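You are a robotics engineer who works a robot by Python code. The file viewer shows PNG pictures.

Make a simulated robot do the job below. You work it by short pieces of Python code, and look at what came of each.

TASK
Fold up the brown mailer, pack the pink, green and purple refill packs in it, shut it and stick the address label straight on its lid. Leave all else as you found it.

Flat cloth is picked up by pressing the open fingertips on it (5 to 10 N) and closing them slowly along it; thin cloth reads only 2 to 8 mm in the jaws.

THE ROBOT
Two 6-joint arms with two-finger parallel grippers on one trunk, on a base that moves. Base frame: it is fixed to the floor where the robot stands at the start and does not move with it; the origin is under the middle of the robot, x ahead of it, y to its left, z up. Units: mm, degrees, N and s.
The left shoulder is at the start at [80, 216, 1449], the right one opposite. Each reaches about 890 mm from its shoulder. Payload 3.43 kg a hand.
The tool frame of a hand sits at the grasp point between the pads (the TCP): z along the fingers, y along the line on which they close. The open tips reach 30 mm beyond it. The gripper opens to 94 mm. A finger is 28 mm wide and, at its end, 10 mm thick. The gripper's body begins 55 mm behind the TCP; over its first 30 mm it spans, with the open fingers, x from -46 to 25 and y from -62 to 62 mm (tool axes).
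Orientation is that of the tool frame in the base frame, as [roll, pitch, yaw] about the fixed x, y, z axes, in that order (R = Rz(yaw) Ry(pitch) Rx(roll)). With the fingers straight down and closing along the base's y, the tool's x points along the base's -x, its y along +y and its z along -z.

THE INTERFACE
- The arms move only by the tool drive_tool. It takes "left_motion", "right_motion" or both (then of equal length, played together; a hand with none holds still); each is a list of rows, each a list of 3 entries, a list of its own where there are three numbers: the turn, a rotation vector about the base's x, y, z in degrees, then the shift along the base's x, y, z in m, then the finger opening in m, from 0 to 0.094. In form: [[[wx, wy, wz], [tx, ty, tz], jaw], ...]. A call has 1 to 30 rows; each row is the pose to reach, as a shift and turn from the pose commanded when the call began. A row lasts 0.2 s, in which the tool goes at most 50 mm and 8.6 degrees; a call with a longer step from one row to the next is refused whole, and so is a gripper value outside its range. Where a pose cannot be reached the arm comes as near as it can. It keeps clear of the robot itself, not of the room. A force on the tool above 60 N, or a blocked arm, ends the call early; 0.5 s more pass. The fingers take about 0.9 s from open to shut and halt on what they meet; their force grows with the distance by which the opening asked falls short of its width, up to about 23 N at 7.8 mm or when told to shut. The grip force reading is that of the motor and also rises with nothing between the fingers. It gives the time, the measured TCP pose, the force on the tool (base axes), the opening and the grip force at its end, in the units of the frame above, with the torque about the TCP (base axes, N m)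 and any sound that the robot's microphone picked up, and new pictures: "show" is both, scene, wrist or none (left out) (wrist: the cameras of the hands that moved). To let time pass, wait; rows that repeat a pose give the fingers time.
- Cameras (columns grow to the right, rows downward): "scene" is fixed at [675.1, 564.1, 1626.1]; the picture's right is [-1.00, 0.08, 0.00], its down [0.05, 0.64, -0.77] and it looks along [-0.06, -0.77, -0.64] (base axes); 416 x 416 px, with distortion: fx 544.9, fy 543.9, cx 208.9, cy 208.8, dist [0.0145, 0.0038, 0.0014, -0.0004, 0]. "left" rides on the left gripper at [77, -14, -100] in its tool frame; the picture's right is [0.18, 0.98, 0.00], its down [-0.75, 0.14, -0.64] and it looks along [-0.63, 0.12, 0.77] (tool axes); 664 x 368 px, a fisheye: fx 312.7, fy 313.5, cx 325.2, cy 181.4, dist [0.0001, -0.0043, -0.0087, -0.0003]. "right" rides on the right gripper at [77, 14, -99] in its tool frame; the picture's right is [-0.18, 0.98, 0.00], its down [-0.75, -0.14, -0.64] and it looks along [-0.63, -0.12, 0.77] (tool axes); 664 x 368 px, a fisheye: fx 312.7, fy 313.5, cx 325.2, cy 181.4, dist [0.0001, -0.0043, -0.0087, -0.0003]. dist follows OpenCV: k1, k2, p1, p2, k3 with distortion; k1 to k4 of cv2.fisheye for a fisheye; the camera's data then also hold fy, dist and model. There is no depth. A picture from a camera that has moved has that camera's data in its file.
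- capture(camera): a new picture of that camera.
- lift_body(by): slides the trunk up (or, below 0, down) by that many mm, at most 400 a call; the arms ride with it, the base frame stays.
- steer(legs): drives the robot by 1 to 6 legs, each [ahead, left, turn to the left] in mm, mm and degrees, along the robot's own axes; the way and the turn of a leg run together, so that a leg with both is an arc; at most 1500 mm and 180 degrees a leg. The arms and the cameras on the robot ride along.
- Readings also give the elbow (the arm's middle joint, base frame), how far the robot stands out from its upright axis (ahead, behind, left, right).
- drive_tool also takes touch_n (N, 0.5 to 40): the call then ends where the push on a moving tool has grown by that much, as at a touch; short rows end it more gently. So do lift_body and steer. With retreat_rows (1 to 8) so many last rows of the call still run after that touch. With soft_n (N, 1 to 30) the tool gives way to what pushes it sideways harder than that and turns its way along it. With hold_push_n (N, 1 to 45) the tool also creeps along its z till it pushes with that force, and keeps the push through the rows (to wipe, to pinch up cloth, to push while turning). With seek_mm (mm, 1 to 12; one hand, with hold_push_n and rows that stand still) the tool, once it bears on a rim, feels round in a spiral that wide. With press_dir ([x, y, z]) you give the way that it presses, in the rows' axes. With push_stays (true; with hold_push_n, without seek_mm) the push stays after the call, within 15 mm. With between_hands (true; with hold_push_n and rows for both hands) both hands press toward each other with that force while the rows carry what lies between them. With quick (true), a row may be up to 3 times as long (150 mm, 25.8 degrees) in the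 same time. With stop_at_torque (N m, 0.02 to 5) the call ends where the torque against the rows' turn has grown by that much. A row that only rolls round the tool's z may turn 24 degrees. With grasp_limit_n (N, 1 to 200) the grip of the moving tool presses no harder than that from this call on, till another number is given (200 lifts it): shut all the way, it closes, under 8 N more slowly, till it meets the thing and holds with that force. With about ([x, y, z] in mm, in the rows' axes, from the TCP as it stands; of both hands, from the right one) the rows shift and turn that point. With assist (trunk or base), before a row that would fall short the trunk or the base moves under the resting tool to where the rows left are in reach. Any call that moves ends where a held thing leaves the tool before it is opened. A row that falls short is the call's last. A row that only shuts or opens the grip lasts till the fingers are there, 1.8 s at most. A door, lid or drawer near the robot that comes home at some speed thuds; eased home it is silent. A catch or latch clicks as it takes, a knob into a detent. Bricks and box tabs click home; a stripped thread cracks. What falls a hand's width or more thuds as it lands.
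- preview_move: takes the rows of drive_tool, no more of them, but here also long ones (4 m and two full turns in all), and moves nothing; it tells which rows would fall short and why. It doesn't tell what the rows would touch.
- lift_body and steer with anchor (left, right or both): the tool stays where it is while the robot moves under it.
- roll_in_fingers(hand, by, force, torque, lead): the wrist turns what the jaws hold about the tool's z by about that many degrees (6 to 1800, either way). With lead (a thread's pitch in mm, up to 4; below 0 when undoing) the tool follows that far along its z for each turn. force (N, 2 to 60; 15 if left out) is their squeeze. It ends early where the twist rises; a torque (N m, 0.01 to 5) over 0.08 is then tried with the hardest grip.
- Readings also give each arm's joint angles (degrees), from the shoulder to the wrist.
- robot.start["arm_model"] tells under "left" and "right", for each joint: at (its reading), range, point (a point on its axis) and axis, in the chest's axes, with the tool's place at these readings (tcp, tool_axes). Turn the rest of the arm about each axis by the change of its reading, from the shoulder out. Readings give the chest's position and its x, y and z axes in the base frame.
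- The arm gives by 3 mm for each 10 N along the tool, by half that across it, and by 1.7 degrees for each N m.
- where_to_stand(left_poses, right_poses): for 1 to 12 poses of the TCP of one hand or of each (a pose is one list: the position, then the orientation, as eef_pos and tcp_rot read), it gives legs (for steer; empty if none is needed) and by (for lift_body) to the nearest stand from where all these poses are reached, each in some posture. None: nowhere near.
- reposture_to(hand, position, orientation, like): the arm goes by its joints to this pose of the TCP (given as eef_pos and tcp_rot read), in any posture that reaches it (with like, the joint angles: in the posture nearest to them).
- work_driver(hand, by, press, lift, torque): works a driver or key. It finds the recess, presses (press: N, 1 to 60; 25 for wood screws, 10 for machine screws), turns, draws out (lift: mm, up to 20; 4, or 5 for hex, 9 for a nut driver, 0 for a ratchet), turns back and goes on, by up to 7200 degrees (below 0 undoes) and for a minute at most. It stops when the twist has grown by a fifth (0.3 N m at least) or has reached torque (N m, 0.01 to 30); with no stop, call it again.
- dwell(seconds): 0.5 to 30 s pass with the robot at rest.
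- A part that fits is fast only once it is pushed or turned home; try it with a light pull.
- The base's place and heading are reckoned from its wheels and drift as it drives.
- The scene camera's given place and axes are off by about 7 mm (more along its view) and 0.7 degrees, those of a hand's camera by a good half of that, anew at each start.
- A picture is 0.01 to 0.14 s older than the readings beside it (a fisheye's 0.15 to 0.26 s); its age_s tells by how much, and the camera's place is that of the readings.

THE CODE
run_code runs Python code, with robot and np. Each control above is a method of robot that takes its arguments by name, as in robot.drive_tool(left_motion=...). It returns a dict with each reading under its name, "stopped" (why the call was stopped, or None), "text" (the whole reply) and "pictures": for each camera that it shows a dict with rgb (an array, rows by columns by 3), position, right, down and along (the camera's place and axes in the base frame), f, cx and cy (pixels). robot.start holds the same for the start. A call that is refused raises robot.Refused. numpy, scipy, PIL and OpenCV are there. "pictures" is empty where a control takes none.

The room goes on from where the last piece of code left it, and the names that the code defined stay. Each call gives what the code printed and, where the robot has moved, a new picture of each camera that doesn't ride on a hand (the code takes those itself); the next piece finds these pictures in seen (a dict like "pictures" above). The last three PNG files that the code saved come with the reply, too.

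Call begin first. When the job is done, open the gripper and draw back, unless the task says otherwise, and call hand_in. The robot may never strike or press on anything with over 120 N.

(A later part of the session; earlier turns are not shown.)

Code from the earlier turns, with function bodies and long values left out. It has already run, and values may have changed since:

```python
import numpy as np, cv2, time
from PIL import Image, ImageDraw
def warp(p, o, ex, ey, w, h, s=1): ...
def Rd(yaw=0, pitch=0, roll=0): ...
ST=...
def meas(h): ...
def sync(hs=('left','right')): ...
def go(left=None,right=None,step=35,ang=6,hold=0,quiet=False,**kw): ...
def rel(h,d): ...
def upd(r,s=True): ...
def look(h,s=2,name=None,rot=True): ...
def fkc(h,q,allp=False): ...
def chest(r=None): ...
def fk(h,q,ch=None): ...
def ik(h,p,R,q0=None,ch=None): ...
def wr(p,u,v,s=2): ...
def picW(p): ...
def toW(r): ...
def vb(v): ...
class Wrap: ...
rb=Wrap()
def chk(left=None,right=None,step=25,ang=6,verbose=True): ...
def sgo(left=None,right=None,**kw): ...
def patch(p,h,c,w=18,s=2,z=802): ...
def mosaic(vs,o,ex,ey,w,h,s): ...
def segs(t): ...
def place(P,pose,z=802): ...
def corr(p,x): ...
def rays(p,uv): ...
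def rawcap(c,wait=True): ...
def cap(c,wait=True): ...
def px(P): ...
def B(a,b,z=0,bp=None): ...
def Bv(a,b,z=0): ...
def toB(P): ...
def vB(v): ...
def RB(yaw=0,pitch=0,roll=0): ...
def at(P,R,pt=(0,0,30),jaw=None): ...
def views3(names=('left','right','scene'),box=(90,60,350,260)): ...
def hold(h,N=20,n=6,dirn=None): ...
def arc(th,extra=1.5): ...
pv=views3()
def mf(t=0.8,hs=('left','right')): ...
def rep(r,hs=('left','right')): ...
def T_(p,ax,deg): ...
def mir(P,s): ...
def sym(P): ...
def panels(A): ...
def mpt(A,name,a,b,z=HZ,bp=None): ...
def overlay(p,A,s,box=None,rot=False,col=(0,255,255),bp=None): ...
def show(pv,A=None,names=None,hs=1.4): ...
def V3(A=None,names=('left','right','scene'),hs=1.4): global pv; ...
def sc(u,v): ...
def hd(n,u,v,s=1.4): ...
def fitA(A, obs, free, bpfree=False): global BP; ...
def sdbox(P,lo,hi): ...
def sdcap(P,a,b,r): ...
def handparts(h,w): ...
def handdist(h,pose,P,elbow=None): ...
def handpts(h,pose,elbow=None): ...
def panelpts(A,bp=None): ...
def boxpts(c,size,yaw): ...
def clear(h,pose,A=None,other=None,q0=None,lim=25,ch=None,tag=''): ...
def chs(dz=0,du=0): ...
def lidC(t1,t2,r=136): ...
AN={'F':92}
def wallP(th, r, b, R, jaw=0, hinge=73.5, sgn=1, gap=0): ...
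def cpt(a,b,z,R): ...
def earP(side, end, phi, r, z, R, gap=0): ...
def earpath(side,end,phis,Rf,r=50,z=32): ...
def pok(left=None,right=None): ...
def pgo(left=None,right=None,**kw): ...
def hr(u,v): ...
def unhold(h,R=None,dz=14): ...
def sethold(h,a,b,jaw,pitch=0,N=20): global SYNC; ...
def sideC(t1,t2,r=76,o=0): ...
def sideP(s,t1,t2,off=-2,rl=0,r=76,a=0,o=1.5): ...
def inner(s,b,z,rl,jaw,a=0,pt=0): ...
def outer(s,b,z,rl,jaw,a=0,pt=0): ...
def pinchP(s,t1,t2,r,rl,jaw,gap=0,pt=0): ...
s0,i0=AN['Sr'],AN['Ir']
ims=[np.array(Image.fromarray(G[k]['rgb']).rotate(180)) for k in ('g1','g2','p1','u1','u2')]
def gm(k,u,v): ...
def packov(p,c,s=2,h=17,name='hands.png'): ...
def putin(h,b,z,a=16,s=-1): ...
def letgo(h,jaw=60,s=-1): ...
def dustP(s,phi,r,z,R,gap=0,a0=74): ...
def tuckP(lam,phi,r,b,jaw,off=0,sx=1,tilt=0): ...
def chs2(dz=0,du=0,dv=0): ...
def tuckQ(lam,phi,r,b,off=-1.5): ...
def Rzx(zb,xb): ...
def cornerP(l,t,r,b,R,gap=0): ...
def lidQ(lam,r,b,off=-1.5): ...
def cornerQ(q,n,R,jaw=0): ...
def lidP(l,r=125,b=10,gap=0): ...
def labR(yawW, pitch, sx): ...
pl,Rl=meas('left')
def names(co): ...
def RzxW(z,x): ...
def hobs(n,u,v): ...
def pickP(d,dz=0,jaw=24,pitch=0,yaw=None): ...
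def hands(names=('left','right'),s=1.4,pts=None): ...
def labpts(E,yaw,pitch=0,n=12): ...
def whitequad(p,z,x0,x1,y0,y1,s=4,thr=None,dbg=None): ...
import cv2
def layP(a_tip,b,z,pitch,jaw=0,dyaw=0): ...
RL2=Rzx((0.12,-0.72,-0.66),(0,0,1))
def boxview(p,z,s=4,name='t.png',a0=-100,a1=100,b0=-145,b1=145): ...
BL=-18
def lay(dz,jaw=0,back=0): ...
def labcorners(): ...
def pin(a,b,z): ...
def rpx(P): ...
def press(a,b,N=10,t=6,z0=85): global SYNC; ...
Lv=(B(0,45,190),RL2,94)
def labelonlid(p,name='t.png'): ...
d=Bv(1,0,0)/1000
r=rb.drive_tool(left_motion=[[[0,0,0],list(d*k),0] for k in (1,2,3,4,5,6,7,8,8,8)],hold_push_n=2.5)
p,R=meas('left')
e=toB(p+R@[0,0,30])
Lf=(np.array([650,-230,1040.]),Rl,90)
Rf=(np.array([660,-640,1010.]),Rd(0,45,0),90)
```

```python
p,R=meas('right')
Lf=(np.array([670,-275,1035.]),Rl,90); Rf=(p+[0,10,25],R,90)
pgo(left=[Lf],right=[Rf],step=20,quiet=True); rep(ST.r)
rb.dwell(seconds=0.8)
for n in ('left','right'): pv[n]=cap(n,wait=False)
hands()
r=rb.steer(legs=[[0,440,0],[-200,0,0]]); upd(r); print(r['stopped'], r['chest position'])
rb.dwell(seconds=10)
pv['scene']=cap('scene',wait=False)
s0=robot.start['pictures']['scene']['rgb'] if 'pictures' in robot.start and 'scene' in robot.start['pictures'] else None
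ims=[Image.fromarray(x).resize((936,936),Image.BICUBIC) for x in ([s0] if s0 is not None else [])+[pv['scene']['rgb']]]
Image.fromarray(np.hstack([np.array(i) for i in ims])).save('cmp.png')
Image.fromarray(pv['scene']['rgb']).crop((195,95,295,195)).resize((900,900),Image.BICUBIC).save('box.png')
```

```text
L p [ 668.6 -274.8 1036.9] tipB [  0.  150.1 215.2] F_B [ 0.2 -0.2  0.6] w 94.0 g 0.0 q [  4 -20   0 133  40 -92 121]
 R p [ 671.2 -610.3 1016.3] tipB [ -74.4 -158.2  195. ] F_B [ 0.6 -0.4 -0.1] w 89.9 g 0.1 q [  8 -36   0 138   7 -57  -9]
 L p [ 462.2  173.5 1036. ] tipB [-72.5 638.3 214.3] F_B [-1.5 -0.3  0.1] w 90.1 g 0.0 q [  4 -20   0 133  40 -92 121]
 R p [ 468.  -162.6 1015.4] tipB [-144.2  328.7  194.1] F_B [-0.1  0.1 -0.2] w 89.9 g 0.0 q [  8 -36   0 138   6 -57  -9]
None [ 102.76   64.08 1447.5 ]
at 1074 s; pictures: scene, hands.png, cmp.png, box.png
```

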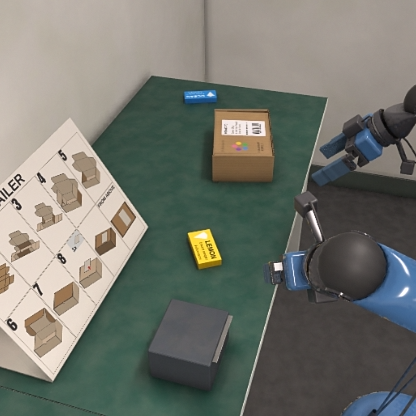

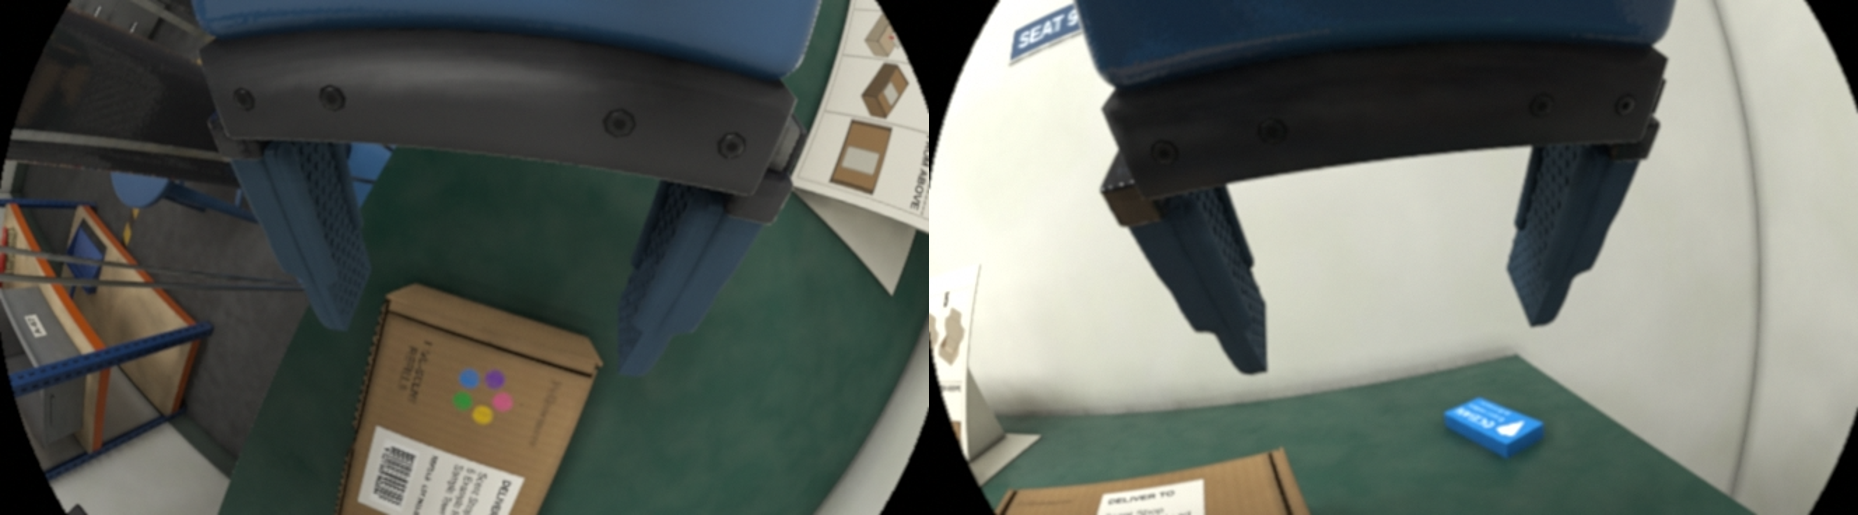

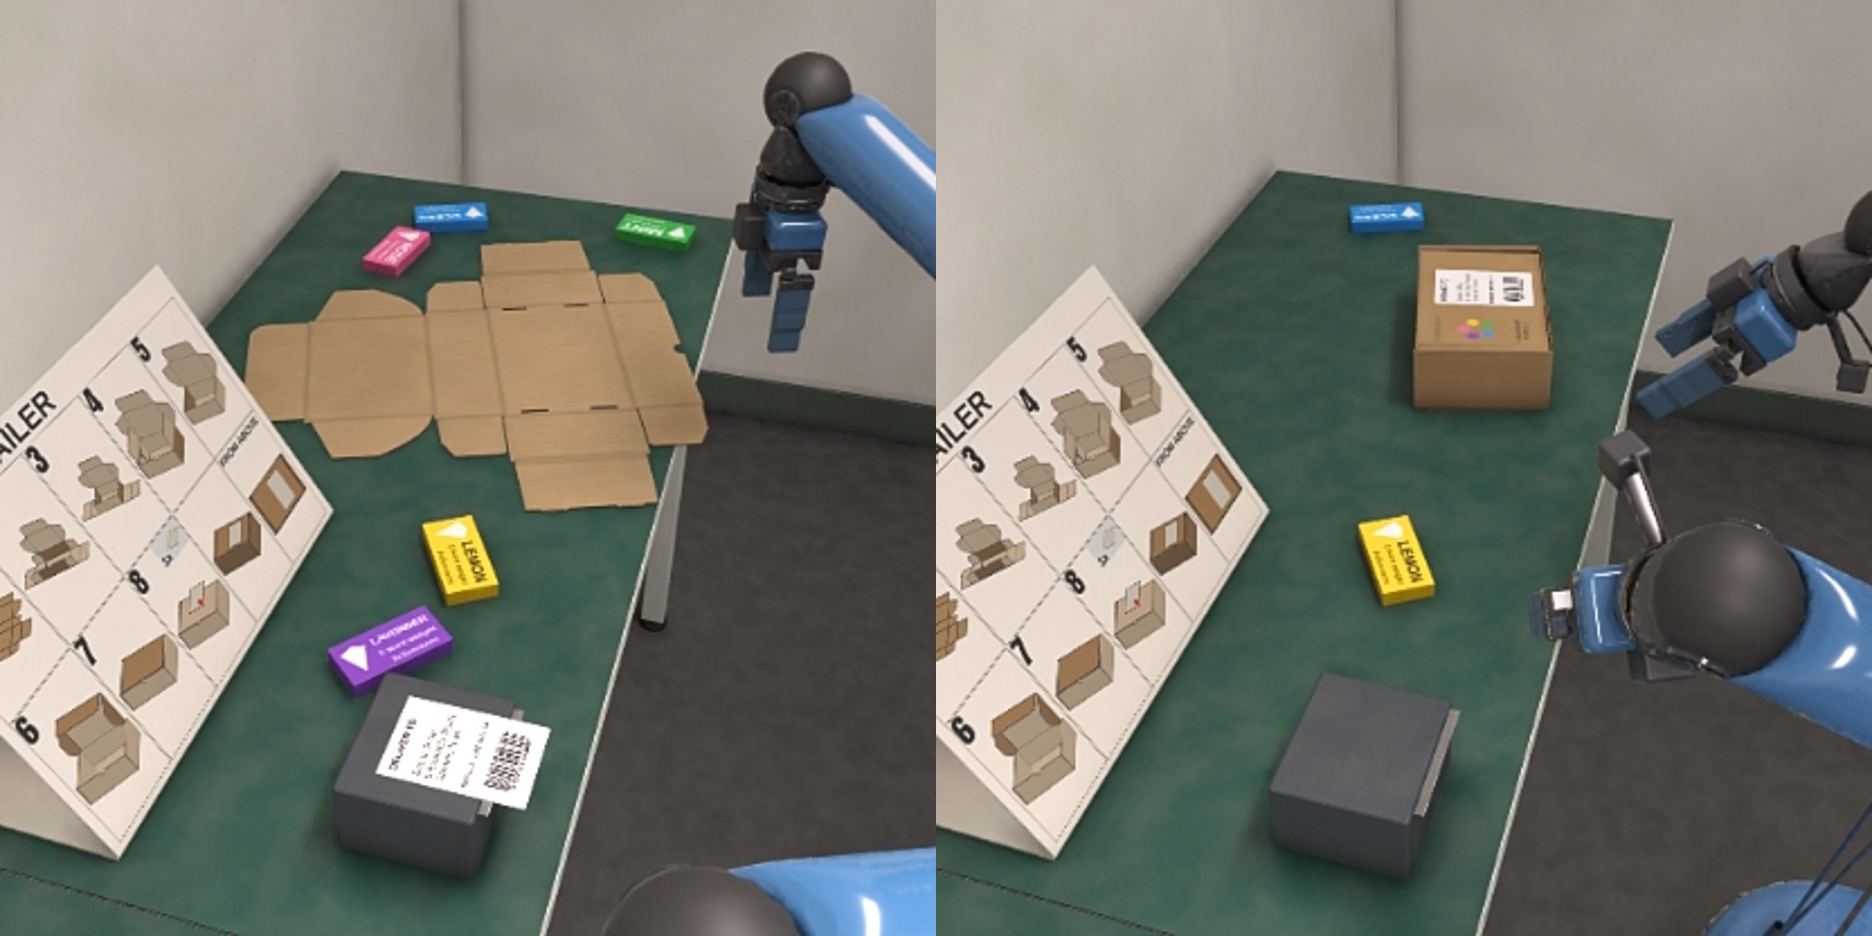

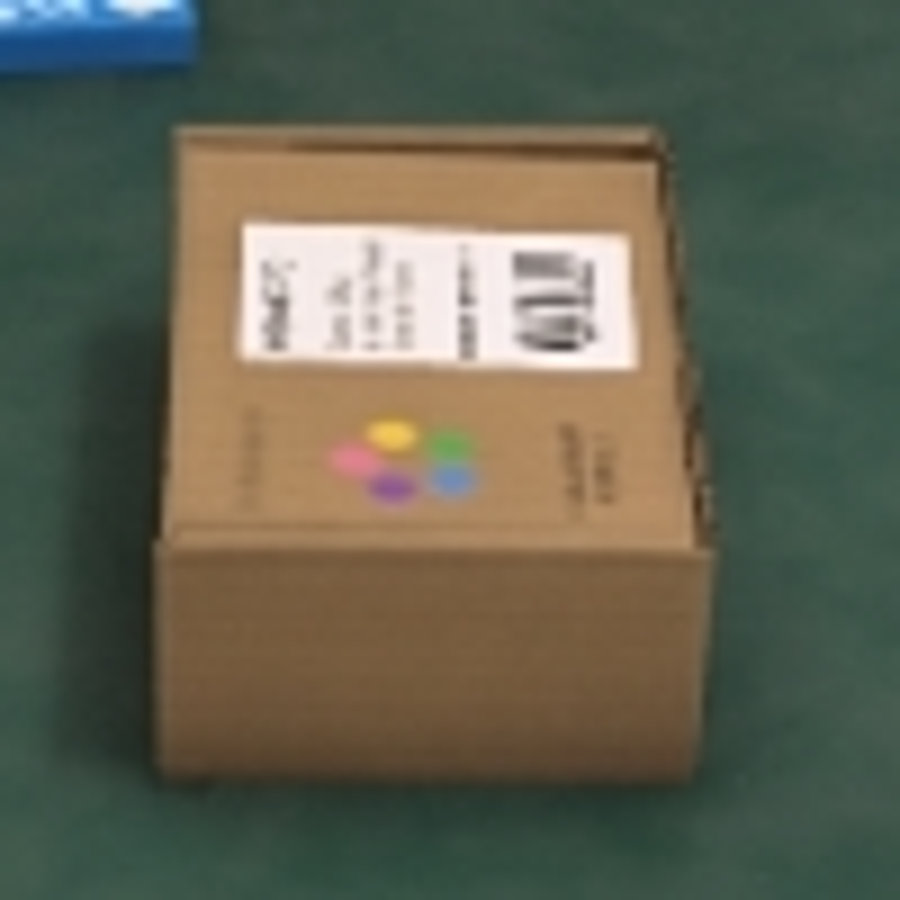

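Request:
hand_in()

```text
Handed in.
```

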